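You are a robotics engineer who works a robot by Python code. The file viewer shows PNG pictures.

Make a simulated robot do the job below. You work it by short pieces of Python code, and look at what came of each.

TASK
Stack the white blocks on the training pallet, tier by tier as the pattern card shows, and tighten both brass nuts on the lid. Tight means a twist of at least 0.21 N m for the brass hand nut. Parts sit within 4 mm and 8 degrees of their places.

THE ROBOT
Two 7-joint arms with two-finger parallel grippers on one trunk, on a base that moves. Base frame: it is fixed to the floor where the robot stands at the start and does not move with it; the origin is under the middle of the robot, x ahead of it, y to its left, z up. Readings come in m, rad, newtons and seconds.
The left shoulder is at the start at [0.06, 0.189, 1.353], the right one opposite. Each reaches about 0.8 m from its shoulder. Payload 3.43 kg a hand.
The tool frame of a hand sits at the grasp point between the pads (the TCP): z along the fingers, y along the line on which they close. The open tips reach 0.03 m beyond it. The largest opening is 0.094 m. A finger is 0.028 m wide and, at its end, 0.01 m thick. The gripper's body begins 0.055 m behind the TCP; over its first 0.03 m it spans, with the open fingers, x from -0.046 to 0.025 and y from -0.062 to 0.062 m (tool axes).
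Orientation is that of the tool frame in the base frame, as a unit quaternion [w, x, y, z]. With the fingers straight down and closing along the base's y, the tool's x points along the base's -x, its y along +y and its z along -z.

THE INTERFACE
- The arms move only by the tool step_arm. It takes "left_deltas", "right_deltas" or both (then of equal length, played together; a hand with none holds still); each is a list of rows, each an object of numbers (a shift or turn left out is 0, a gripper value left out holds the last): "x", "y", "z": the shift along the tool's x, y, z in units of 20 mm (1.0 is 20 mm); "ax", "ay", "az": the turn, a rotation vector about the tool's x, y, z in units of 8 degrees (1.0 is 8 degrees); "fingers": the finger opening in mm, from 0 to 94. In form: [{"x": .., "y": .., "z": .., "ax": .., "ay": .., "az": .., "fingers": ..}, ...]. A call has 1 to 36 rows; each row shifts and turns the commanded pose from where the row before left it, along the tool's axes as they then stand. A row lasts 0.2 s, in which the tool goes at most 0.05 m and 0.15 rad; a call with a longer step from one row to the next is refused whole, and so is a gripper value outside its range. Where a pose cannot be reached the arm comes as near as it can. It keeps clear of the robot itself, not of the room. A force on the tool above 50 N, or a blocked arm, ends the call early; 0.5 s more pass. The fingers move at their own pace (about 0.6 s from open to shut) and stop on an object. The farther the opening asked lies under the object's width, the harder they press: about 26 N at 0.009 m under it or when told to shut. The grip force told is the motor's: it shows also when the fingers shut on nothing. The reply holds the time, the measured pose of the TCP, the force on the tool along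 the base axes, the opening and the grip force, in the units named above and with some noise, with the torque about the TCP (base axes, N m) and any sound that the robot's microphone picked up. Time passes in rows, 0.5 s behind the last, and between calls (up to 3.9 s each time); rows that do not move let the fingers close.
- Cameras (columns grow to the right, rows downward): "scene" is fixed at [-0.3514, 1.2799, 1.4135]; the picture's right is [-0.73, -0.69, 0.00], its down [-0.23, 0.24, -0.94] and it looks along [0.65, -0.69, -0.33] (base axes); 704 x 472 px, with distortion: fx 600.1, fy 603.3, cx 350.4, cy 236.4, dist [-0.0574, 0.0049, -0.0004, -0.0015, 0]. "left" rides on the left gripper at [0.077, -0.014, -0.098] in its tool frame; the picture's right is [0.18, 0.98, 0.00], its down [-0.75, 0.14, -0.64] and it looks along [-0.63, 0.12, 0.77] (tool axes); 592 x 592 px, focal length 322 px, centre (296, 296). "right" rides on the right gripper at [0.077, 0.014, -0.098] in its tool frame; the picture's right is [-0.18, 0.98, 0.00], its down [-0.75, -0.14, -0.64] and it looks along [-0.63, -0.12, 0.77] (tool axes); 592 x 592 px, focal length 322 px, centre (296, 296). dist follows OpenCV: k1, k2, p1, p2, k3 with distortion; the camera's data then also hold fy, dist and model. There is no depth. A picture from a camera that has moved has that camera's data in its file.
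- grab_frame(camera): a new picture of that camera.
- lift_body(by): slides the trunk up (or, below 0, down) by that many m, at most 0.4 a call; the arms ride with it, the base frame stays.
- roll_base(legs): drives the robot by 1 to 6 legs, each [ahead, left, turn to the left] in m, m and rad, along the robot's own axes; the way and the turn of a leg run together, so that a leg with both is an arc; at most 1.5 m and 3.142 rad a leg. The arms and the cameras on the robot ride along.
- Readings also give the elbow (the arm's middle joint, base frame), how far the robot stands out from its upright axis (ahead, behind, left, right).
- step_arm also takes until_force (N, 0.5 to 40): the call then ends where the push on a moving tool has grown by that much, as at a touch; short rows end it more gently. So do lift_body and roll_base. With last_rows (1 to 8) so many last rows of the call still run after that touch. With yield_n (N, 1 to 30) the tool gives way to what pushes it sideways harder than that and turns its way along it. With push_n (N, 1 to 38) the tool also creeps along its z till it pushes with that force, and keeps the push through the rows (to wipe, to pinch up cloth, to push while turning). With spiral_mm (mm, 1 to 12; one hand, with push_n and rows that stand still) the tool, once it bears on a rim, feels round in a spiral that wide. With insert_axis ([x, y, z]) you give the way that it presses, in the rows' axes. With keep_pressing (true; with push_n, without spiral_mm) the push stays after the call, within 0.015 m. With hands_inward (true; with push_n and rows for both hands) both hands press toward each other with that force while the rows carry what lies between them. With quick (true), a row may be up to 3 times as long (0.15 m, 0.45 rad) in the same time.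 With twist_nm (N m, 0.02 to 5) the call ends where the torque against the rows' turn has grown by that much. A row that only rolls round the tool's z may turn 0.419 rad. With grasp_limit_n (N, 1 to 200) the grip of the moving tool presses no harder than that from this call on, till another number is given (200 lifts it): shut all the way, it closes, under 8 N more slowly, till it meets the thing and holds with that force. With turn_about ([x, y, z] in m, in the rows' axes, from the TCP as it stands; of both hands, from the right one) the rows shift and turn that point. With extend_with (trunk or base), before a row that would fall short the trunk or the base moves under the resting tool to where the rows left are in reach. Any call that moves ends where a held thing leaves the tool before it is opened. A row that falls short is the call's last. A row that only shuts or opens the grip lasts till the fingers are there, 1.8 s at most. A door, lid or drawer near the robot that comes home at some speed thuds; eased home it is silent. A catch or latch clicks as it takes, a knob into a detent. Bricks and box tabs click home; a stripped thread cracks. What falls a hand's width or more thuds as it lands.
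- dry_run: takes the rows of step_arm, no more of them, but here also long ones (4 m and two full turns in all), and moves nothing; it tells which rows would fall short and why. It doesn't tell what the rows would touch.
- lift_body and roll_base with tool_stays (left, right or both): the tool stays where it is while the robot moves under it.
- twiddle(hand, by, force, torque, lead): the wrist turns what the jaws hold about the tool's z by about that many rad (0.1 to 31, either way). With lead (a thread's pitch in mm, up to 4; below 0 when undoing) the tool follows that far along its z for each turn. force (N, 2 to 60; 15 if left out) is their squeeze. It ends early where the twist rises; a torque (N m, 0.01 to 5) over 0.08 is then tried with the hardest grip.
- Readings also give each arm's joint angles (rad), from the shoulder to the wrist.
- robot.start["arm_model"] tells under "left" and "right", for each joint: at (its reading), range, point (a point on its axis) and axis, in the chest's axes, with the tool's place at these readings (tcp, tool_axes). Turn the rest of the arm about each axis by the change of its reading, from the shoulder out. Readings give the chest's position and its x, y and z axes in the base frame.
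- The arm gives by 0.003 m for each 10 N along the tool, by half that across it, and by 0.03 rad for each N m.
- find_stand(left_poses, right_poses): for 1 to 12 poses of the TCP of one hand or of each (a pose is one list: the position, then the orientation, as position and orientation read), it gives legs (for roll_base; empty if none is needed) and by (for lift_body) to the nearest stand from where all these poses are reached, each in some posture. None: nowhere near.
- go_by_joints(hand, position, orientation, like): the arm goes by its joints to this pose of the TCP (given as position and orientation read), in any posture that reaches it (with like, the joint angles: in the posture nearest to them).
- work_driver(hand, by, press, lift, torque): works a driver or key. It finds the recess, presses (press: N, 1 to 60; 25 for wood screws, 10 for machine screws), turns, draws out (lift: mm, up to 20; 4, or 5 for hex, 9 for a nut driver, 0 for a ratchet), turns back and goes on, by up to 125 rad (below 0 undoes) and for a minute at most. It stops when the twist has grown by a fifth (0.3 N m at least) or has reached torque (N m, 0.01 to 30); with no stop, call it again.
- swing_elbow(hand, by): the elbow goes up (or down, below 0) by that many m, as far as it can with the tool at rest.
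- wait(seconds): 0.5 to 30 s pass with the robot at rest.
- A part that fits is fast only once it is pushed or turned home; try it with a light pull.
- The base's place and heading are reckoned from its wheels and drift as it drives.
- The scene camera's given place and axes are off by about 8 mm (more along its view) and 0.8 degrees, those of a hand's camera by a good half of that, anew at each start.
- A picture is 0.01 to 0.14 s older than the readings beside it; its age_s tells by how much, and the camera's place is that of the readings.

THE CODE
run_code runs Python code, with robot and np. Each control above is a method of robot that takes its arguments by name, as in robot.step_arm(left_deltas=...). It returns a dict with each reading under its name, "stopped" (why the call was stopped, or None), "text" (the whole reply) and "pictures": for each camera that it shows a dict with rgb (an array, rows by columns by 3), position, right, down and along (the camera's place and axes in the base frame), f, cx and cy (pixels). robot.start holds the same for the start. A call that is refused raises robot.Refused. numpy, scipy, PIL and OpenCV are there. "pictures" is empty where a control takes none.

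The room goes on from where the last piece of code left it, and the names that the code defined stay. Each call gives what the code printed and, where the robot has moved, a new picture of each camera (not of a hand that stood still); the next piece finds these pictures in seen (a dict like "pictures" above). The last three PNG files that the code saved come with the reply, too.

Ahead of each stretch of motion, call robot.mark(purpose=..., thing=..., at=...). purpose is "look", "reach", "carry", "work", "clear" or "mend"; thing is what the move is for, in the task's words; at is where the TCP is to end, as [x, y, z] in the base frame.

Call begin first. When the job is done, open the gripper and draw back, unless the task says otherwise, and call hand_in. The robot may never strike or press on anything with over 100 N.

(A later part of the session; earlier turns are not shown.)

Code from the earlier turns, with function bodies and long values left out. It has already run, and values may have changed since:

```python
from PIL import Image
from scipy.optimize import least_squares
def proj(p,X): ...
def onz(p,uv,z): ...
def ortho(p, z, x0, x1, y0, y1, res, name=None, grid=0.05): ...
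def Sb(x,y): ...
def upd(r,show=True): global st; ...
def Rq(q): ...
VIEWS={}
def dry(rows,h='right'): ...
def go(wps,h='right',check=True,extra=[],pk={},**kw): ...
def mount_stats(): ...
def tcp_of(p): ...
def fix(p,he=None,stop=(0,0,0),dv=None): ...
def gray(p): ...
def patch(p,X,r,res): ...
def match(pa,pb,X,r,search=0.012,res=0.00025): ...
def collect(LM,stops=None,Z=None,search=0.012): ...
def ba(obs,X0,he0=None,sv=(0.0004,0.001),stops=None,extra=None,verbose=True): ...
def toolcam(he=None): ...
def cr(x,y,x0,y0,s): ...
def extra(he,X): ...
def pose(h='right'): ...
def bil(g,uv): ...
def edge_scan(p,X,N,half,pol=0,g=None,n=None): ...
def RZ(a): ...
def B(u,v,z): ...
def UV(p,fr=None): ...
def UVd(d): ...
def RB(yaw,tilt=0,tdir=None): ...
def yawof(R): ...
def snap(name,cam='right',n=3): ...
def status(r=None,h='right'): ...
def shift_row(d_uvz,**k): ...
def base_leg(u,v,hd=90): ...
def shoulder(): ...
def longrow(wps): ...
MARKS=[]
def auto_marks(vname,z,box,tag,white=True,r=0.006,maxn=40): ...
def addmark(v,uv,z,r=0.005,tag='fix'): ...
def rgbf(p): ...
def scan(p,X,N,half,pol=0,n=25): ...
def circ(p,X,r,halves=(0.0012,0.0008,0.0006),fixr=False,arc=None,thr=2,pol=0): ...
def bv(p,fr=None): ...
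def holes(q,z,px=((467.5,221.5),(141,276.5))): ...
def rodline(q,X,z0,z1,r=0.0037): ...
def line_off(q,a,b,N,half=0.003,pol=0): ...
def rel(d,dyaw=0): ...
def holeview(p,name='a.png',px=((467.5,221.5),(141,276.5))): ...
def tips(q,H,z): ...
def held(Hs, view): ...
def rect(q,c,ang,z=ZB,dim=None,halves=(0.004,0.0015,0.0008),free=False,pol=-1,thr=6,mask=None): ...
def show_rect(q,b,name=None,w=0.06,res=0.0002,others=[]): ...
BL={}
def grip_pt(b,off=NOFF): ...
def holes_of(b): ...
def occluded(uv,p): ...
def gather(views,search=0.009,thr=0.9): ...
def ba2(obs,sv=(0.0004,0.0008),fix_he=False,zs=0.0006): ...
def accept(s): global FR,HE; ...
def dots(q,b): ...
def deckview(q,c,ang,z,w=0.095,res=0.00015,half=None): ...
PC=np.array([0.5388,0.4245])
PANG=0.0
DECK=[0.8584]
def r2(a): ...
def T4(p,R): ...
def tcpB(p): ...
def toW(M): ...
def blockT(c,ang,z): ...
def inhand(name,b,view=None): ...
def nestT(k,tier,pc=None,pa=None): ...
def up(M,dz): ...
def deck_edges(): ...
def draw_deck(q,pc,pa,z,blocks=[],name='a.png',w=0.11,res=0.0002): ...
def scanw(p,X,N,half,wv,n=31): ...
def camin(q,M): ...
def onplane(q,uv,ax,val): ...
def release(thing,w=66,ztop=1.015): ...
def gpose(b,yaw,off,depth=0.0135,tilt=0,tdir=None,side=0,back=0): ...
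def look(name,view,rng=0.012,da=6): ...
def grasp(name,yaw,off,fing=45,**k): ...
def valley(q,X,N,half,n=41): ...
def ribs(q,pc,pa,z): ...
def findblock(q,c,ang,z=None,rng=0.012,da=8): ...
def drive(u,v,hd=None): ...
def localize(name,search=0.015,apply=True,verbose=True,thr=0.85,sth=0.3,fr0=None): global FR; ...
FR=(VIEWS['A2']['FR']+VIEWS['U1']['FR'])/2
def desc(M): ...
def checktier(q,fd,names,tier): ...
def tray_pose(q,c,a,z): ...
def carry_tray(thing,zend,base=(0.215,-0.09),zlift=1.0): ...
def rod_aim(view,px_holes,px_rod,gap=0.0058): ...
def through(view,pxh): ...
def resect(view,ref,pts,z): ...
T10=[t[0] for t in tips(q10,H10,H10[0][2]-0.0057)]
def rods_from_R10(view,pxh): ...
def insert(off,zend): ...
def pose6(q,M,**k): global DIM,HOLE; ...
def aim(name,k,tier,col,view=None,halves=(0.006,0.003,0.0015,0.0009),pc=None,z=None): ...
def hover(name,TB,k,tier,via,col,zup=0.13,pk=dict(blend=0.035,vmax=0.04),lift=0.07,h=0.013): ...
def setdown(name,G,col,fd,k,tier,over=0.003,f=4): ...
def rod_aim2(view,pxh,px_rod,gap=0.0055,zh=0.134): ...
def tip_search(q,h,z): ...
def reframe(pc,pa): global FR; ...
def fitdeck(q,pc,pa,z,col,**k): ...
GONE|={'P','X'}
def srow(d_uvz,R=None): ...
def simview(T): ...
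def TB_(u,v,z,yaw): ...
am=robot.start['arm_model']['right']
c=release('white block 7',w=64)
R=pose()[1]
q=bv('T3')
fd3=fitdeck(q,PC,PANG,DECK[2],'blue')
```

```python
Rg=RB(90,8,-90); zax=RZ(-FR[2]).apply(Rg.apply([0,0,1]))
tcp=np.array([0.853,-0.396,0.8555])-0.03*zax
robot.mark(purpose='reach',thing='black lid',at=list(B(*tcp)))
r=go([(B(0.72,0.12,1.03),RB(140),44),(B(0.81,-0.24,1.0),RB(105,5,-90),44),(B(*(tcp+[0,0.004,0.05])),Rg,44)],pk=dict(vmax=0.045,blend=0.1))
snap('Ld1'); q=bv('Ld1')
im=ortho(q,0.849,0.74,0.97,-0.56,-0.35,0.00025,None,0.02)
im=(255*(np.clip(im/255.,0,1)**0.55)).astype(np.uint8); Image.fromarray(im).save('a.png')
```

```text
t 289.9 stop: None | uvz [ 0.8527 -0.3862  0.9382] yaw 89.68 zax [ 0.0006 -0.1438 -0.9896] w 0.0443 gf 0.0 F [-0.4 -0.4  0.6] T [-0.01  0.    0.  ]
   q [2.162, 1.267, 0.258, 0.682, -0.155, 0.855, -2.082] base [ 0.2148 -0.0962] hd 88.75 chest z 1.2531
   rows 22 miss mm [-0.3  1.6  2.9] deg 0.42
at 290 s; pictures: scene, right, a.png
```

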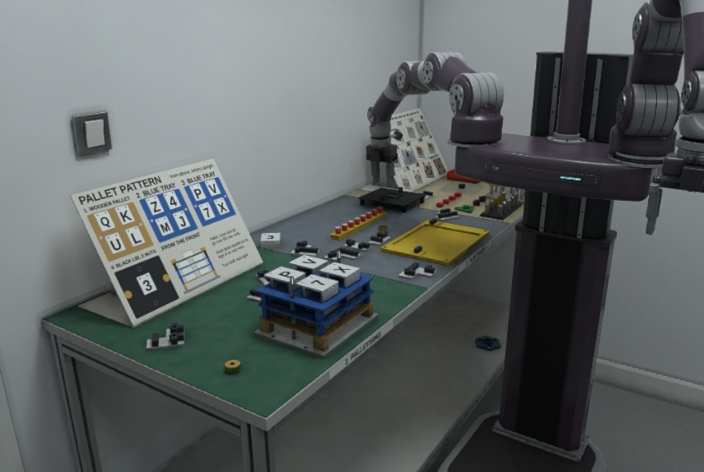

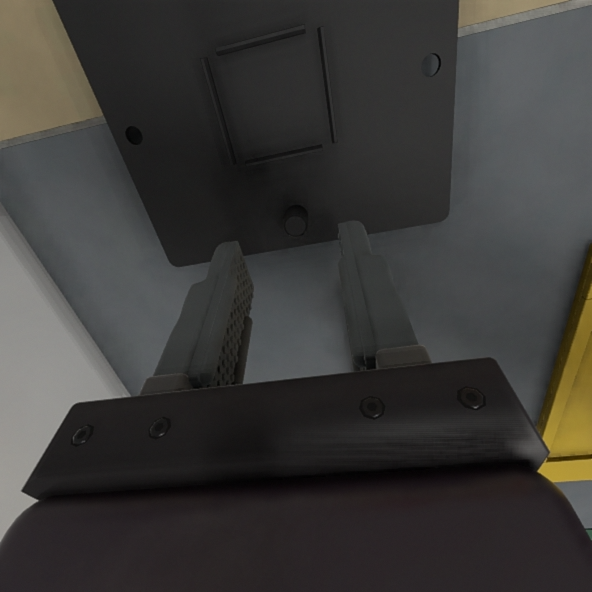

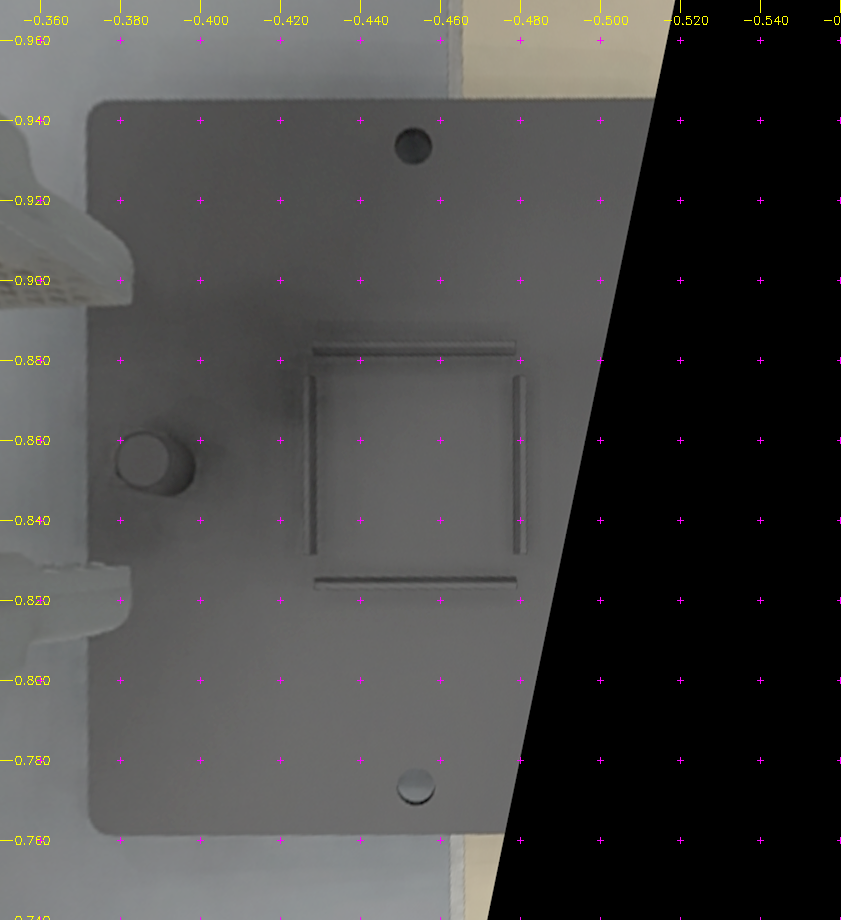

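```python
Hh,i=holes(q,0.849,((431,64),(134,135))); print(Hh,[(x[1:],) for x in i], q['position'])
cl=(Hh[0]+Hh[1])/2; al=np.degrees(np.arctan2(*(Hh[1]-Hh[0])[[1,0]])); print(cl,al)
def gam(im,g=0.55): return (255*(np.clip(im/255.,0,1)**g)).astype(np.uint8)
im=ortho(q,cl[2],0.835,0.872,-0.405,-0.368,0.00005,None,0.005); 
Image.fromarray(np.clip((im.astype(float)-10)*3.5,0,255).astype(np.uint8)).save('a.png')
b=circ(q,[0.8535,-0.3915,cl[2]],0.007,arc=(-170,-10)); print('base',b)
t=circ(q,[0.855,-0.3855,cl[2]],0.0065,arc=(-170,-10)); print('top',t)
k=(b[0][1]-q['position'][1])/(t[0][1]-q['position'][1]); print('h',(1-k)*(q['position'][2]-cl[2]),'rtop',t[1]*k)
print(tcpB(VIEWS['T3g'])[:3,3], VIEWS['T3g']['st'])
```

```text
.039, 1.141, 0.312, 0.979, 0.003, 0.707, 1.08]\nright_elbow: [0.7348, -0.2158, 1.3028]\nright joints allow a turn about the tool's z of: [1.92, -4.014]\ntrunk travel left (down, up): [-0.825, 0.165]\nrobot x, y, heading: [0.2661, -0.2203, 1.747]\nstands out: [0.392, 0.241, 0.373, 0.697]\nchest position: [0.2661, -0.2197, 1.2529]\nchest axes: [[-0.1741, 0.9847, 0.0005], [-0.9847, -0.1741, 0.0011], [0.0011, -0.0003, 1.0]]", 'time_s': 192.8, 'left_position': [-0.0994, 0.0602, 1.1098], 'left_orientation': [0.001, 0.766, -0.643, 0.0], 'left_wrist_force': [0.5, -0.1, -0.2], 'left_ft_torque': [0.02, -0.01, 0.0], 'left_gripper_width': 0.0937, 'left_gripper_force': 0.0, 'left_joint angles': [0.415, 0.166, 0.363, 2.072, -0.002, 0.543, -0.414], 'left_elbow': [-0.0086, -0.0779, 1.5309], 'right_position': [0.9274, -0.2742, 0.9139], 'right_orientation': [-0.001, 0.635, 0.773, 0.002], 'right_wrist_force': [-0.7, -0.4, 0.0], 'right_ft_torque': [-0.06, 0.09, -0.01], 'right_gripper_width': 0.0142, 'right_gripper_force': 25.9, 'right_joint angles': [2.039, 1.141, 0.312, 0.979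, 0.003, 0.707, 1.08], 'right_elbow': [0.7348, -0.2158, 1.3028], 'trunk travel left (down, up)': [-0.825, 0.165], 'robot x, y, heading': [0.2661, -0.2203, 1.747], 'stands out': [0.392, 0.241, 0.373, 0.697], 'chest position': [0.2661, -0.2197, 1.2529], 'chest axes': [[-0.1741, 0.9847, 0.0005], [-0.9847, -0.1741, 0.0011], [0.0011, -0.0003, 1.0]], 'pictures': {'scene': {'position': array([-0.3514,  1.2799,  1.4135]), 'right': array([-0.728 , -0.6856,  0.    ]), 'down': array([-0.2253,  0.2393, -0.9444]), 'along': array([ 0.6475, -0.6875, -0.3287]), 'f': 600.1, 'cx': 350.4, 'cy': 236.4, 'fy': 603.3, 'dist': array([-0.0574,  0.0049, -0.0004, -0.0015,  0.    ]), 'model': 'radial', 'age_s': 0.118, 'rgb': array([[[165, 173, 175],
        [165, 172, 176],
        [165, 173, 177],
        ...,
        [ 47,  44,  48],
        [ 45,  42,  47],
        [ 42,  39,  45]],

       [[164, 173, 175],
        [164, 172, 175],
        [164, 172, 175],
        ...,
        [ 46,  43,  49],
        [ 45,  42,  48],
        [ 43,  39,  46]],

       [[164, 173, 175],
        [162, 172, 174],
        [162, 171, 173],
        ...,
        [ 46,  43,  50],
        [ 44,  42,  48],
        [ 42,  39,  46]],

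       ...,

       [[105, 110, 109],
        [105, 110, 109],
        [104, 110, 109],
        ...,
        [ 50,  52,  54],
        [ 60,  63,  65],
        [ 80,  83,  84]],

       [[106, 109, 109],
        [106, 110, 109],
        [104, 109, 108],
        ...,
        [ 51,  54,  55],
        [ 63,  67,  68],
        [ 81,  84,  85]],

       [[106, 109, 108],
        [105, 109, 108],
        [105, 110, 109],
        ...,
        [ 54,  59,  58],
        [ 70,  75,  75],
        [ 81,  85,  86]]], shape=(472, 704, 3), dtype=uint8)}, 'right': {'position': array([ 0.3133, -0.3108,  1.2932]), 'right': array([0.1854, 0.9826, 0.0007]), 'down': array([ 0.7529, -0.1425,  0.6425]), 'along': array([ 0.6315, -0.1186, -0.7662]), 'f': 321.6, 'cx': 296.0, 'cy': 296.0, 'age_s': 0.112, 'rgb': array([[[115, 113, 110],
        [116, 114, 111],
        [116, 114, 111],
        ...,
        [122, 121, 115],
        [119, 120, 112],
        [120, 121, 112]],

       [[114, 114, 111],
        [114, 114, 111],
        [115, 114, 111],
        ...,
        [119, 119, 112],
        [118, 119, 110],
        [119, 121, 111]],

       [[114, 114, 112],
        [113, 112, 110],
        [115, 114, 111],
        ...,
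        [119, 119, 111],
        [118, 119, 111],
        [118, 119, 110]],

       ...,

       [[ 46,  39,  42],
        [ 46,  39,  42],
        [ 46,  39,  43],
        ...,
        [ 43,  34,  40],
        [ 43,  34,  40],
        [ 43,  35,  41]],

       [[ 46,  39,  43],
        [ 46,  39,  42],
        [ 45,  39,  42],
        ...,
        [ 44,  35,  41],
        [ 43,  34,  40],
        [ 43,  35,  41]],

       [[ 45,  38,  43],
        [ 45,  39,  43],
        [ 46,  40,  43],
        ...,
        [ 44,  35,  42],
        [ 44,  35,  42],
        [ 42,  34,  41]]], shape=(592, 592, 3), dtype=uint8)}, 'left': {'position': array([0.2649, 0.2992, 1.3067]), 'right': array([-0.1844,  0.9828,  0.0001]), 'down': array([0.7548, 0.1416, 0.6404]), 'along': array([ 0.6294,  0.1182, -0.768 ]), 'f': 321.6, 'cx': 296.0, 'cy': 296.0, 'age_s': 0.113, 'rgb': array([[[ 74,  75,  74],
        [ 71,  72,  71],
        [ 70,  71,  69],
        ...,
        [ 82,  84,  82],
        [ 81,  84,  82],
        [ 79,  82,  81]],

       [[ 73,  74,  72],
        [ 72,  73,  72],
        [ 73,  75,  73],
        ...,
        [ 82,  84,  83],
        [ 81,  84,  82],
        [ 82,  85,  84]],

       [[ 73,  74,  73],
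        [ 72,  74,  72],
        [ 71,  73,  72],
        ...,
        [ 82,  84,  82],
        [ 82,  84,  82],
        [ 82,  85,  82]],

       ...,

       [[ 33,  28,  32],
        [ 33,  27,  32],
        [ 32,  27,  31],
        ...,
        [ 65,  63,  65],
        [ 75,  74,  75],
        [113, 114, 114]],

       [[ 34,  27,  31],
        [ 33,  27,  31],
        [ 32,  27,  31],
        ...,
        [ 63,  60,  63],
        [ 68,  66,  68],
        [ 85,  85,  86]],

       [[ 33,  26,  31],
        [ 34,  27,  32],
        [ 33,  27,  32],
        ...,
        [ 60,  57,  60],
        [ 65,  63,  66],
        [ 74,  73,  74]]], shape=(592, 592, 3), dtype=uint8)}}, 'arm_model': {'left': {'at': [0.41678, 0.24312, 0.22375, 2.1574, 0.0, 0.51714, -0.41696], 'range': [[-2.25147, 2.25147], [-0.31416, 2.70526], [-0.45379, 1.65806], [0.03491, 2.56563], [-2.86234, 2.86234], [-2.00713, 0.95993], [-3.00197, 3.00197]], 'point': [[0.0584, 0.1889, -0.0995], [0.0583, 0.1889, 0.0005], [0.093, 0.2044, 0.1546], [0.1865, 0.2458, 0.2809], [0.2533, 0.2754, 0.2229], [0.3367, 0.3122, 0.0631], [0.3368, 0.3122, -0.0069]], 'axis': [[-0.0013, 0.0, 1.0], [-0.4049, 0.9144, -0.0005], [-0.4049, 0.9144, -0.0005], [-0.4049, 0.9144, -0.0005], [-0.4533, -0.2002, 0.8686], [-0.4049, 0.9144, -0.0006], [-0.0014, 0.0, 1.0]], 'slides': [False, False, False, False, False, False, False], 'tcp': [0.337, 0.3122, -0.1419], 'tool_axes': [[-1.0, 0.0001, -0.0014], [0.0001, 1.0, 0.0], [0.0014, 0.0, -1.0]]}, 'right': {'at': [0.39183, 0.31695, 0.35901, 1.8668, 0.00017, 0.59865, -0.392], 'range': [[-2.25147, 2.25147], [-0.31416, 2.70526], [-0.45379, 1.65806], [0.03491, 2.56563], [-2.86234, 2.86234], [-2.00713, 0.95993], [-3.00197, 3.00197]], 'point': [[0.0584, -0.1888, -0.0995], [0.0583, -0.1888, 0.0005], [0.1038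, -0.2077, 0.1514], [0.2205, -0.2559, 0.2537], [0.2922, -0.2855, 0.2018], [0.3882, -0.3251, 0.05], [0.3883, -0.3251, -0.02]], 'axis': [[0.0013, 0.0, -1.0], [0.3818, 0.9242, 0.0004], [0.3818, 0.9242, 0.0004], [0.3818, 0.9242, 0.0004], [0.522, -0.2152, -0.8253], [0.3819, 0.9242, 0.0005], [0.0015, -0.0001, -1.0]], 'slides': [False, False, False, False, False, False, False], 'tcp': [0.3885, -0.3251, -0.155], 'tool_axes': [[-1.0, -0.0002, -0.0015], [-0.0002, 1.0, -0.0001], [0.0015, -0.0001, -1.0]]}}, "right joints allow a turn about the tool's z of": [1.92, -4.014], 'left_mean force': [-0.09, -0.15, -0.03], 'right_mean force': [0.02, -0.29, -0.17], 'stopped in row 6 (right hand)': "the force on the tool changed by as much as was asked; the commanded pose now lies on the row's line, as far along as the tool got", 'stopped in row 23 (right hand)': "the force on the tool changed by as much as was asked; the commanded pose now lies on the row's line, as far along as the tool got", 'stopped in row 5 (right hand)': "the force on the tool changed by as much as was asked; the commanded pose now lies on the row's line, as far along as the tool got", 'stopped in row 22 (right hand)': "the force on the tool changed by as much as was asked; the commanded pose now lies on the row's line, as far along as the tool got", 'stopped in row 7 (right hand)': "the force on the tool changed by as much as was asked; the commanded pose now lies on the row's line, as far along as the tool got"}
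at 290 s; pictures: a.png
```

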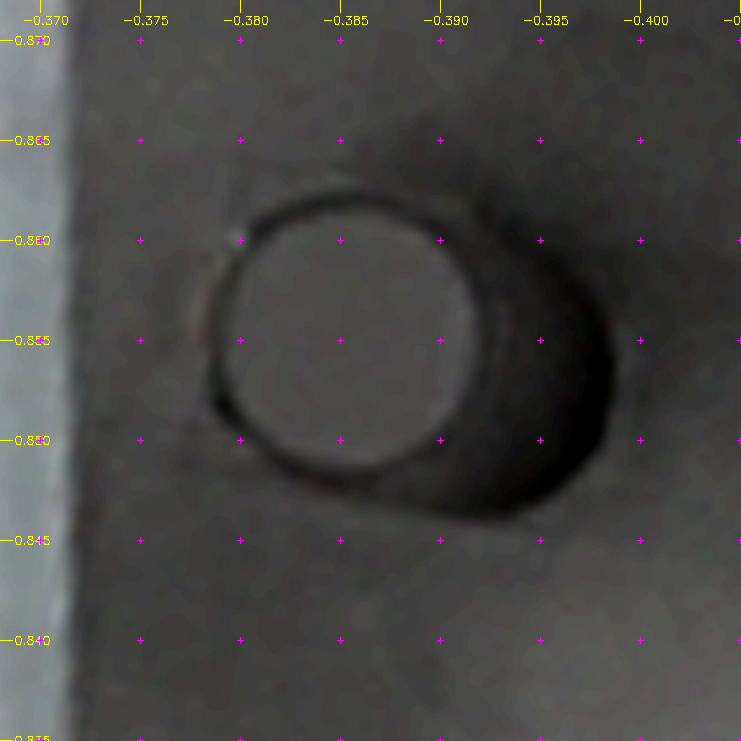

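```python
print(cl,al,b,t,'h',(1-k)*(q['position'][2]-cl[2]))
post=np.r_[cl[:2]+r2(al)@[0,0.062],cl[2]]; print(post)
Rg=RB(90+al,8,-90+al); zax=RZ(-FR[2]).apply(Rg.apply([0,0,1]))
tcp=post+[0,0,0.0095]-0.024*zax   # pad point 6 mm behind the tip lies on the post axis
print(tcp)
robot.mark(purpose='reach',thing='black lid',at=list(B(*tcp)))
r=go([(B(*(tcp+[0,0,0.022])),Rg,34),(B(*tcp),Rg,30)],pk=dict(vmax=0.012,blend=0.008,acc=0.5),extra=[{}])
snap('Ld2'); q=bv('Ld2'); Tt=tcpB(VIEWS['Ld2'])
c2,a2,H2,i2=tray_pose(q,cl[:2],al+90,cl[2]); print(c2,a2,i2)
post2=np.r_[c2[:2]+r2(a2-90)@[0,0.062],c2[2]]; print('post base in tool',(np.linalg.inv(Tt)@np.r_[post2,1])[:3]*1000)
```

```text
[ 0.8538 -0.4536  0.8484] 0.24523189301028195 (array([ 0.8534, -0.3911,  0.8484]), np.float64(0.007653244996287), 0.04146109353863973, 35) (array([ 0.8551, -0.3854,  0.8484]), np.float64(0.006372536005401306), 0.03329496788525084, 40) h 0.016837327685766082
[ 0.8536 -0.3916  0.8484]
[ 0.8536 -0.3882  0.8817]
t 291.9 stop: None | uvz [ 0.8519 -0.3896  0.8821] yaw 90.25 zax [-0.002  -0.1323 -0.9912] w 0.0301 gf 0.1 F [-0.1  0.1  1. ] T [ 0.01 -0.02  0.01]
   q [2.171, 1.497, 0.168, 0.532, -0.143, 0.871, -2.11] base [ 0.2148 -0.0962] hd 88.75 chest z 1.2531
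   rows 7 miss mm [-1.7 -1.4  0.4] deg 0.42
[ 0.8545 -0.4547  0.8484] -269.81814665712596 [(np.float64(4.39), 0.1, 47), (np.float64(4.73), 0.02, 55)]
post base in tool [-1.359  -2.4704 33.8378]
at 292 s; pictures: scene, right
```

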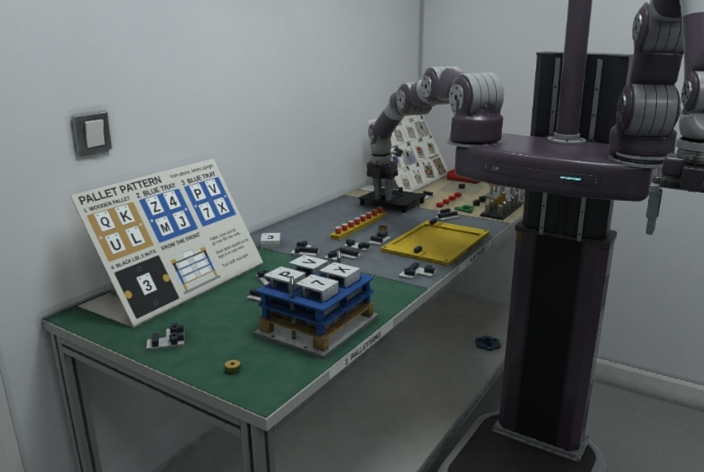

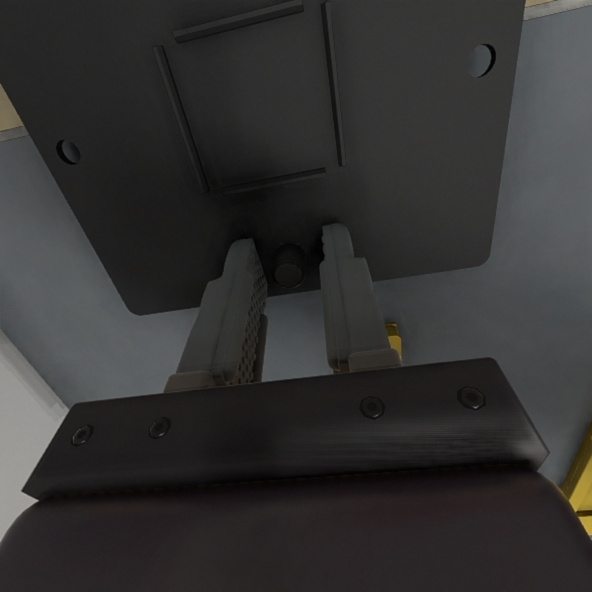

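```python
r=upd(robot.step_arm(right_deltas=[{'y':-0.115,'z':0.02,'fingers':22},{'fingers':0},{}],grasp_limit_n=200),False); status(r)
snap('Ldg'); q=bv('Ldg'); Tt=tcpB(VIEWS['Ldg'])
c2,a2,H2,i2=tray_pose(q,c2[:2],al+90,cl[2]); print(c2,a2,i2); print(held(H2,'Ldg'))
print([proj(q,h)[0] for h in H2])
```

```text
t 292.8 stop: None | uvz [ 0.8551 -0.3898  0.8806] yaw 90.14 zax [ 0.0004 -0.1342 -0.991 ] w 0.0142 gf 25.9 F [-0.7  0.7  3.5] T [ 0.07  0.1  -0.05]
   q [2.168, 1.515, 0.154, 0.517, -0.145, 0.881, -2.107] base [ 0.2148 -0.0962] hd 88.75 chest z 1.2543
    ['right_mean force: [-1.35, -0.08, 3.01]']
[ 0.8562 -0.4548  0.8469] -269.8606889348871 [(np.float64(4.36), 0.1, 46), (np.float64(4.7), 0.02, 55)]
[array([0.0599, 0.0792, 0.0422]), array([ 0.0599, -0.0808,  0.0422])]
[array([482.2116,  60.4102]), array([ 72.2804, 151.8497])]
at 293 s; pictures: scene, right
```

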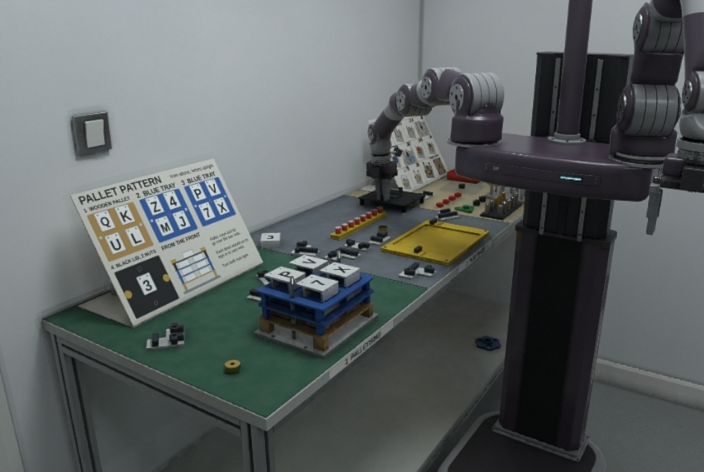

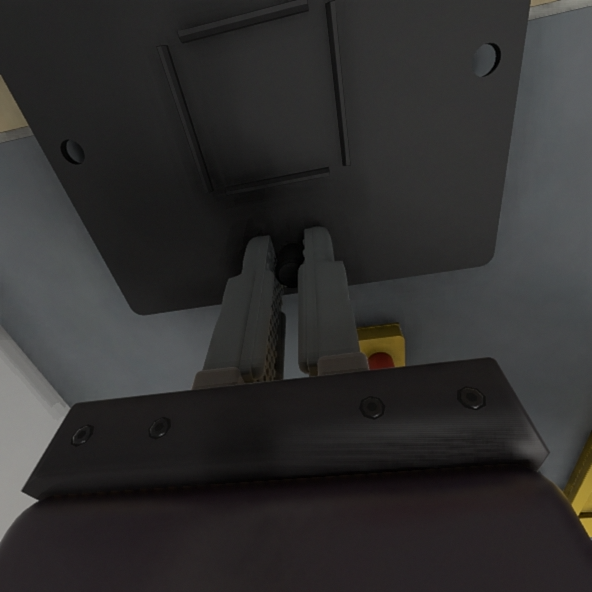

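```python
GONE.add('lid') if isinstance(GONE,set) else None
HL0=held(H2,'Ldg'); pxL=[proj(q,h)[0] for h in H2]
robot.mark(purpose='carry',thing='black lid',at=list(B(PC[0]+0.066,PC[1],0.98)))
r=go([rel([-0.001,0.002,0.04])],pk=dict(vmax=0.012,acc=0.34),extra=[{},{}])
snap('Ldl'); q=bv('Ldl')
Hh,i=holes(q,H2[0][2]+0.04,pxL); print(held(Hh,'Ldl'),[proj(q,h)[0] for h in Hh],i)
print(set(m[3] for m in MARKS), GONE)
```

```text
t 294.6 stop: None | uvz [ 0.8541 -0.3873  0.9205] yaw 90.21 zax [-0.0017 -0.1339 -0.991 ] w 0.0142 gf 26.3 F [ 0.6  0.3 -1. ] T [ 0.06 -0.02  0.  ]
   q [2.166, 1.333, 0.232, 0.644, -0.145, 0.86, -2.101] base [ 0.2148 -0.0962] hd 88.75 chest z 1.2533
    ['right_mean force: [-0.12, 0.11, -1.35]']
   rows 8 miss mm [-0.   0.5 -0.1] deg 0.15
[array([0.0598, 0.0795, 0.0422]), array([ 0.06  , -0.0805,  0.0418])] [array([483.2126,  60.3634]), array([ 72.3296, 151.7278])] [(array([ 0.7748, -0.4525,  0.8869]), np.float64(0.004157045051394975), 0.14529617716703508, 59), (array([ 0.9348, -0.452 ,  0.8869]), np.float64(0.004763078004930256), 0.03140921216161506, 58)]
{'4', 'K', 'Q', 'Z', 'J', 'V', '3', 'nut2', 'L', 'nut1', '7', 'U', 'X', 'fix'} {'K', 'Z', 'Q', '4', 'J', 'V', 'lid', 'L', 'M', '7', 'U', 'X', 'P'}
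at 295 s; pictures: scene, right
```

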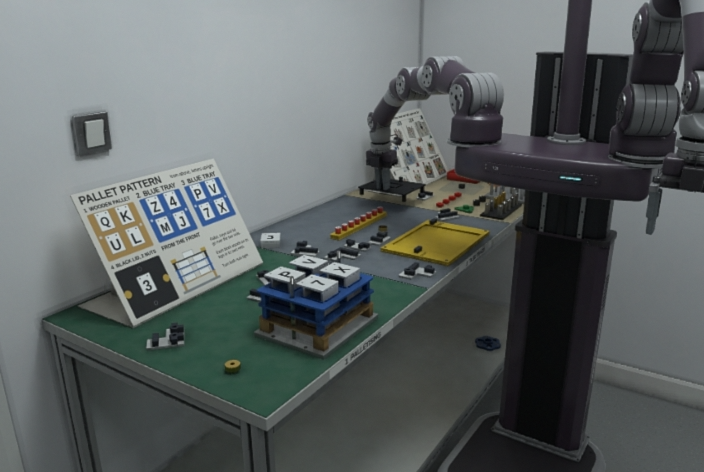

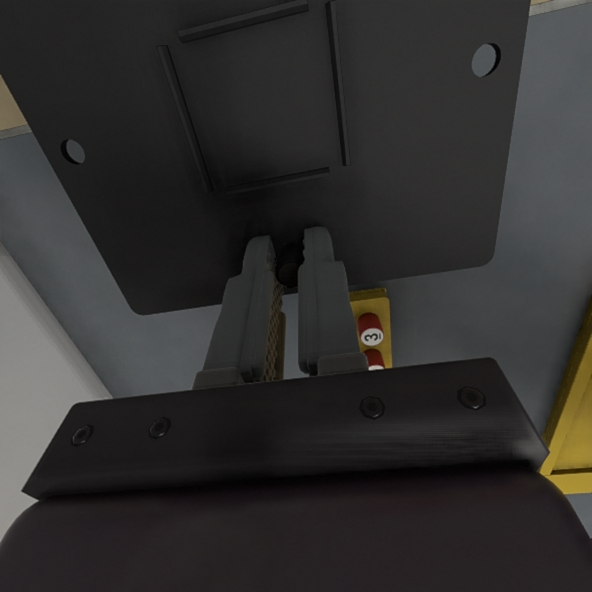

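```python
c=UV(pose()[0]); R=pose()[1]
for dv in (0.12,0.13,0.14):
    o=np.array([0,-dv,0]); print('dv',dv)
    for nm,X,yw in [('nut2',(0.735,-0.184,0.853),0),('nut1',(0.575,0.64,0.853),0)]:
        X=np.array(X)+o
        w=[(B(0.75,-0.1,1.0),RB(60)),(B(*(X+[0,0,0.05])),RB(yw)),(B(*X),RB(yw))]
        print('  ',nm,dry(longrow(w))[:200])
for nm in ['T3','7d','R10']:
    qq=bv(nm); px={'T3':(68,227),'7d':(0,133),'R10':(583,146)}[nm]; print(nm,onz(qq,px,0.831))
print([ (m[0],m[1]) for m in MARKS if m[3].startswith('nut')])
```

```text
dv 0.12
   nut2 every row is in reach
   nut1 right hand would fall short: row 2, 3 (row 2: joint 6 at its end (1 is at the shoulder); short by 0.027 m and 0.052 rad; no clear posture reaches the last pose from here; it does with the base 0.1 m a
dv 0.13
   nut2 every row is in reach
   nut1 right hand would fall short: row 2, 3 (row 2: joint 6 at its end (1 is at the shoulder); short by 0.014 m and 0.017 rad; no clear posture reaches the last pose from here; it does with the base 0.1 m a
dv 0.14
   nut2 every row is in reach
   nut1 right hand would fall short: row 2, 3 (row 2: joint 6 at its end (1 is at the shoulder); short by 0.005 m and 0.0 rad; no clear posture reaches the last pose from here; it does with the base 0.1 m ahe
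T3 [0.5704 0.6462 0.831 ]
7d [0.5708 0.6451 0.831 ]
R10 [0.5703 0.647  0.831 ]
[('R10', array([0.5705, 0.6477, 0.831 ])), ('R3', array([ 0.7348, -0.1832,  0.831 ])), ('T1', array([0.5733, 0.6433, 0.831 ]))]
at 295 s; pictures: scene
```

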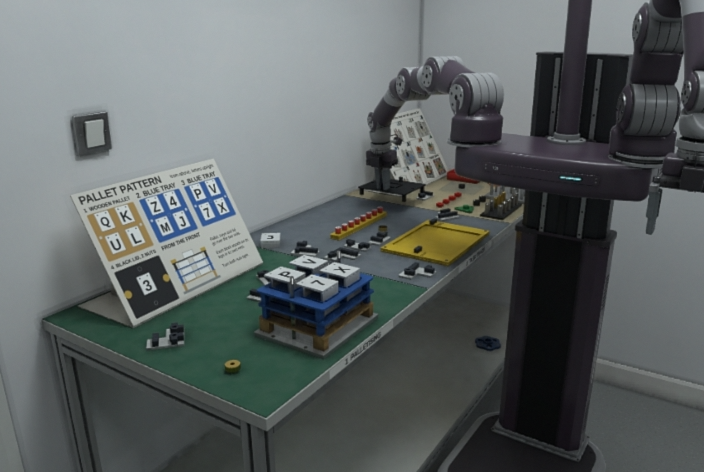

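```python
HLc=(HL0[0]+HL0[1])/2
def lidpose(cu,cv,zd,yaw=0,tilt=7.7):
    Rw=RB(yaw,tilt,yaw+180); return (B(cu,cv,zd)-Rw.apply(HLc),Rw)
for zd in (0.9885,0.995):
    w=[(B(0.82,-0.30,1.0),R),lidpose(0.70,0.05,zd,45),lidpose(PC[0],PC[1]-0.048,zd),lidpose(PC[0],PC[1],zd-0.005),lidpose(PC[0],PC[1],0.9465)]
    print(zd,dry(longrow(w))[:300])
print(UV(lidpose(PC[0],PC[1],0.9465)[0]))
for tl in (0,4,8):
    X=np.array([0.945,0.09,0.86]); w=[(B(0.75,-0.1,1.0),RB(30)),(B(*(X+[-0.01,0,0.07])),RB(-52,tl,15)),(B(*X),RB(-52,tl,15))]
    print('b3',tl,dry(longrow(w))[:200])
print(BL['3'])
```

```text
0.9885 every row is in reach
0.995 every row is in reach
[0.6038 0.4253 0.9803]
b3 0 every row is in reach
b3 4 every row is in reach
b3 8 every row is in reach
{'c': array([0.9434, 0.088 ]), 'ang': np.float64(-52.377144602330446), 'dim': array([0.0645, 0.0533]), 'n': array([22,  0, 22, 19]), 'err': 0.060297014662831196, 'z': 0.8415}
at 295 s; pictures: scene
```

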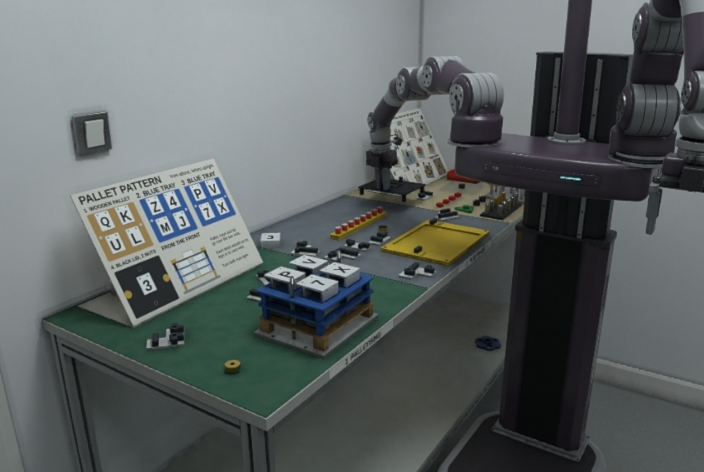

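```python
robot.mark(purpose='carry',thing='black lid',at=list(lidpose(PC[0],PC[1],0.9465)[0]))
w=[(B(0.835,-0.335,0.985),R),lidpose(0.70,-0.08,0.995,45),lidpose(0.55,0.20,0.998,3),lidpose(PC[0],PC[1]-0.048,0.990)]
r=go(w,pk=dict(vmax=0.04,wmax=0.10,blend=0.08,acc=0.2),extra=[{}])
snap('La'); q=bv('La')
Hh,i=holes(q,0.99,pxL); print(Hh,held(Hh,'La'),[proj(q,h)[0] for h in Hh],[x[1:] for x in i]); print(proj(q,T10[0]))
Image.fromarray(gam(q['rgb'],0.7)).resize((1184,1184),Image.BICUBIC).save('a.png')
```

```text
t 300.9 stop: None | uvz [0.6007 0.3761 1.0206] yaw 0.14 zax [-0.1317 -0.0068 -0.9913] w 0.0142 gf 25.6 F [-0.4 -0.1 -1. ] T [-0.03 -0.11 -0.02]
   q [0.469, 0.693, 0.524, 1.175, 0.154, 0.824, 0.965] base [ 0.2148 -0.0962] hd 88.75 chest z 1.2538
   rows 27 miss mm [-3.1 -1.3 -3.2] deg 0.42
[array([0.5352, 0.4544, 0.9869]), array([0.5367, 0.2944, 0.9869])] [array([0.0604, 0.0787, 0.0415]), array([ 0.0592, -0.0813,  0.0424])] [array([482.0142,  59.0416]), array([ 72.6649, 153.7809])] [(np.float64(0.0041771114974254765), 0.19675596110307272, 60), (np.float64(0.004765169616396193), 0.02819716010068935, 57)]
[[585.1865  43.9215]]
at 301 s; pictures: scene, right, a.png
```

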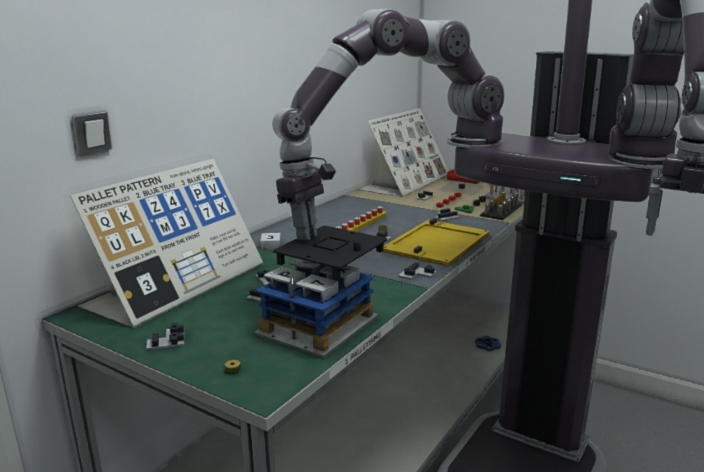

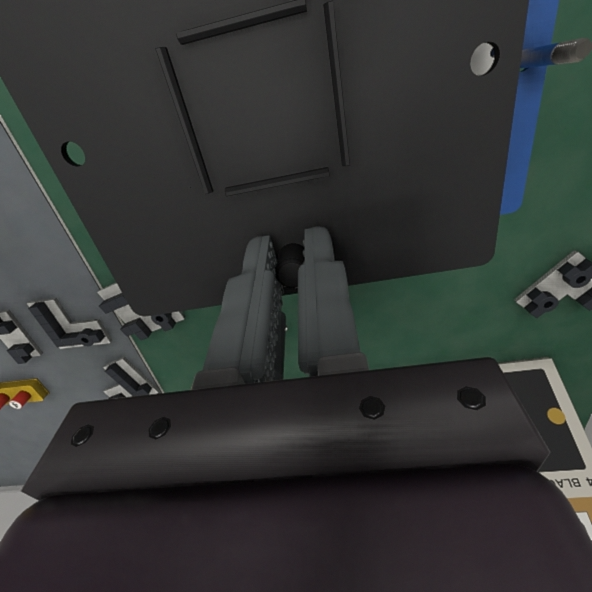

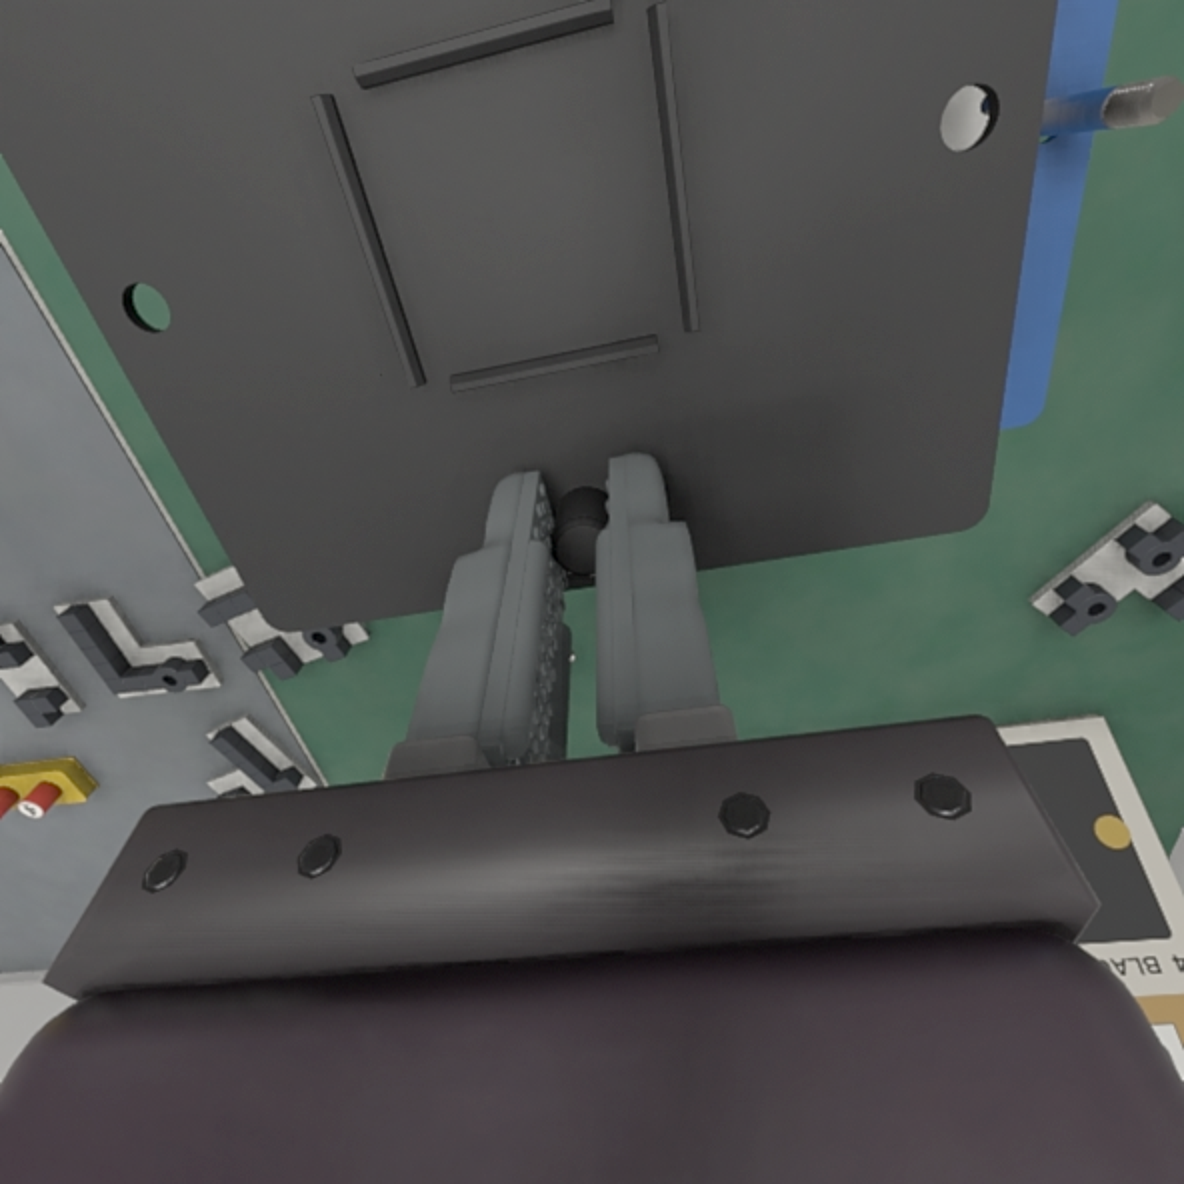

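```python
def hole2(q,X,r=0.00472):
    X=np.array(X,float); d=X[:2]-q['position'][:2]; a0=np.arctan2(d[1],d[0])
    an=a0+np.pi+np.radians(np.linspace(-65,65,30)); af=a0+np.radians(np.linspace(-50,50,20))
    Nn=np.c_[np.cos(an),np.sin(an),0*an]; Nf=np.c_[np.cos(af),np.sin(af),0*af]
    for h in (0.001,0.0006,0.0005):
        o1,s1=scan(q,X+r*Nn,Nn,h,0); o2,s2=scan(q,X+r*Nf,Nf,h*0.7,1)
        N=np.r_[Nn[s1>2],Nf[s2>1.5]]; o=np.r_[o1[s1>2],o2[s2>1.5]]
        f=least_squares(lambda x:N[:,:2]@x-o*1000,[0,0],loss='cauchy',f_scale=0.1); X[:2]+=f.x/1000
    return X,round(float(np.median(abs(f.fun))),3),int((s1>2).sum()),int((s2>1.5).sum())
def holes2(q,z,px):
    for it in range(3):
        H=[hole2(q,onz(q,u,z)) for u in px]; d=np.linalg.norm(H[0][0]-H[1][0])
        z=q['position'][2]-(q['position'][2]-z)*0.160/d; px=[proj(q,h[0])[0] for h in H]
    return [onz(q,u,z) for u in px],[h[1:] for h in H],px
for nm,z,px in [('Ldg',0.847,pxL),('Ldl',0.887,pxL),('La',0.987,((482.5,59),(72.7,153.8)))]:
    qq=bv(nm); Hh,i,px2=holes2(qq,z,px); print(nm,Hh,i,px2,[(x*1000).round(2) for x in held(Hh,nm)])
im=ortho(q,0.9614,0.524,0.550,0.478,0.514,0.00004,'a.png',0.002)
t=circ(q,onz(q,(581,48),0.9614),0.00305,halves=(0.001,0.0006,0.0005),fixr=True); print(t, q['position'])
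holeview(dict(rgb=gam(q['rgb'],0.7)),'b.png',px=px2)
```

```text
Ldg [array([ 0.7755, -0.4551,  0.8479]), array([ 0.9355, -0.4546,  0.8479])] [(0.031, 18, 20), (0.027, 28, 20)] [array([485.6848,  59.4988]), array([ 72.2634, 151.83  ])] [array([60.08, 79.85, 41.21]), array([ 60.06, -80.15,  41.22])]
Ldl [array([ 0.7743, -0.4526,  0.8876]), array([ 0.9343, -0.452 ,  0.8876])] [(0.04, 30, 20), (0.041, 30, 20)] [array([485.6606,  59.6127]), array([ 72.3544, 151.7431])] [array([60.01, 79.97, 41.49]), array([ 60.09, -80.03,  41.14])]
La [array([0.5352, 0.4549, 0.9876]), array([0.5367, 0.2949, 0.9876])] [(0.037, 30, 20), (0.038, 30, 20)] [array([484.3648,  58.5141]), array([ 72.6739, 153.763 ])] [array([60.51, 79.18, 40.82]), array([ 59.27, -80.81,  41.72])]
(array([0.5389, 0.5031, 0.9614]), 0.00305, 0.08880315753962574, 25) [0.5336 0.3947 1.1272]
at 301 s; pictures: a.png, b.png
```

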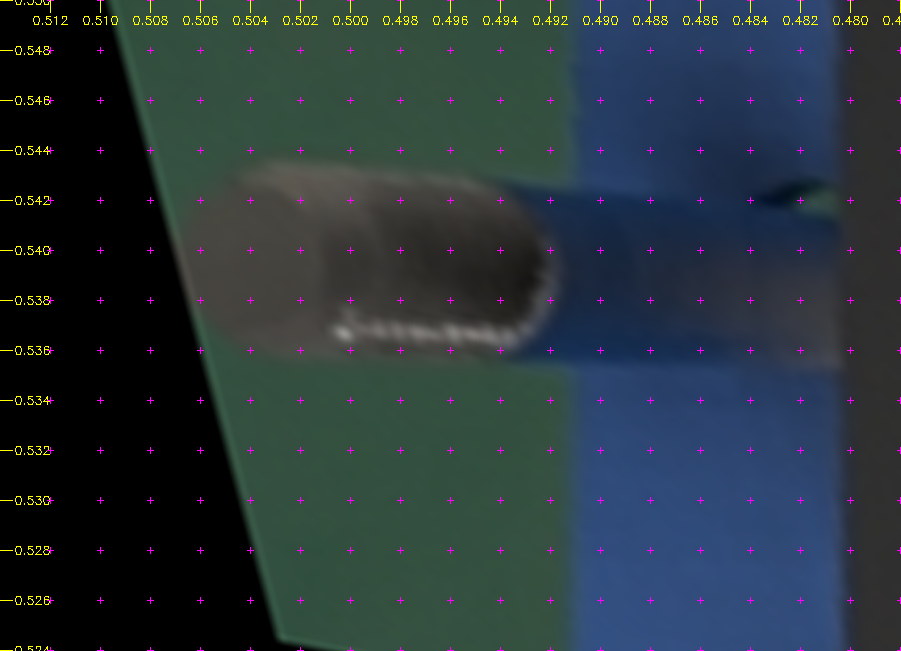

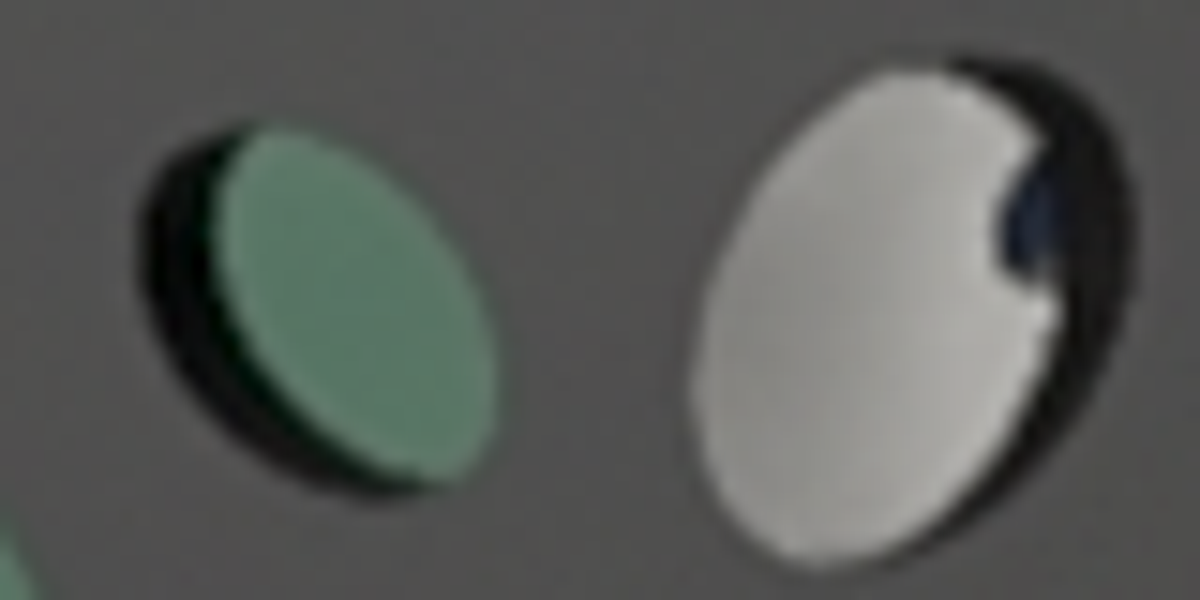

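```python
def lidmove(Hh,d,da):
    """TCP pose after turning da about the holes' middle and shifting d (bench axes)"""
    p,R=pose(); m=B(*((Hh[0]+Hh[1])/2)); Rz=RZ(np.radians(da))
    return (m+Rz.apply(p-m)+RZ(FR[2]).apply(d),Rz*R)
d=np.array([0.0037,0.0491,-0.0202])
r=go([lidmove(Hh,d*[1,1,0.3],-0.43),lidmove(Hh,d,-0.43)],pk=dict(vmax=0.014,blend=0.008,acc=0.34),extra=[{},{}])
snap('Lb'); q=bv('Lb'); Hb,i,px2=holes2(q,0.9674,px2); print(Hb,i,px2,q['position'])
holeview(dict(rgb=gam(q['rgb'],0.7)),'b.png',px=px2)
ims=[gam(ortho(q,0.9614,h[0]-0.01,h[0]+0.01,h[1]-0.012,h[1]+0.012,0.00004,None,0.002),0.7) for h in Hb]
n=min(x.shape[0] for x in ims); Image.fromarray(np.hstack([x[:n] for x in ims])).save('a.png')
```

```text
t 302.7 stop: None | uvz [0.6054 0.4248 1.0006] yaw -0.37 zax [-0.1317 -0.0014 -0.9913] w 0.0142 gf 25.6 F [-0.1 -0.6 -1.4] T [-0.06 -0.07  0.  ]
   q [0.436, 0.918, 0.408, 0.956, 0.152, 0.925, 1.021] base [ 0.2148 -0.0962] hd 88.75 chest z 1.2538
    ['right_mean force: [-0.04, 0.65, -1.66]']
   rows 9 miss mm [1.  0.1 0.2] deg 0.26
[array([0.5406, 0.5046, 0.9675]), array([0.5406, 0.3446, 0.9675])] [(0.034, 29, 20), (0.033, 29, 20)] [array([484.452 ,  58.5823]), array([ 72.6786, 153.7152])] [0.5384 0.4436 1.1073]
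at 303 s; pictures: scene, right, b.png, a.png
```

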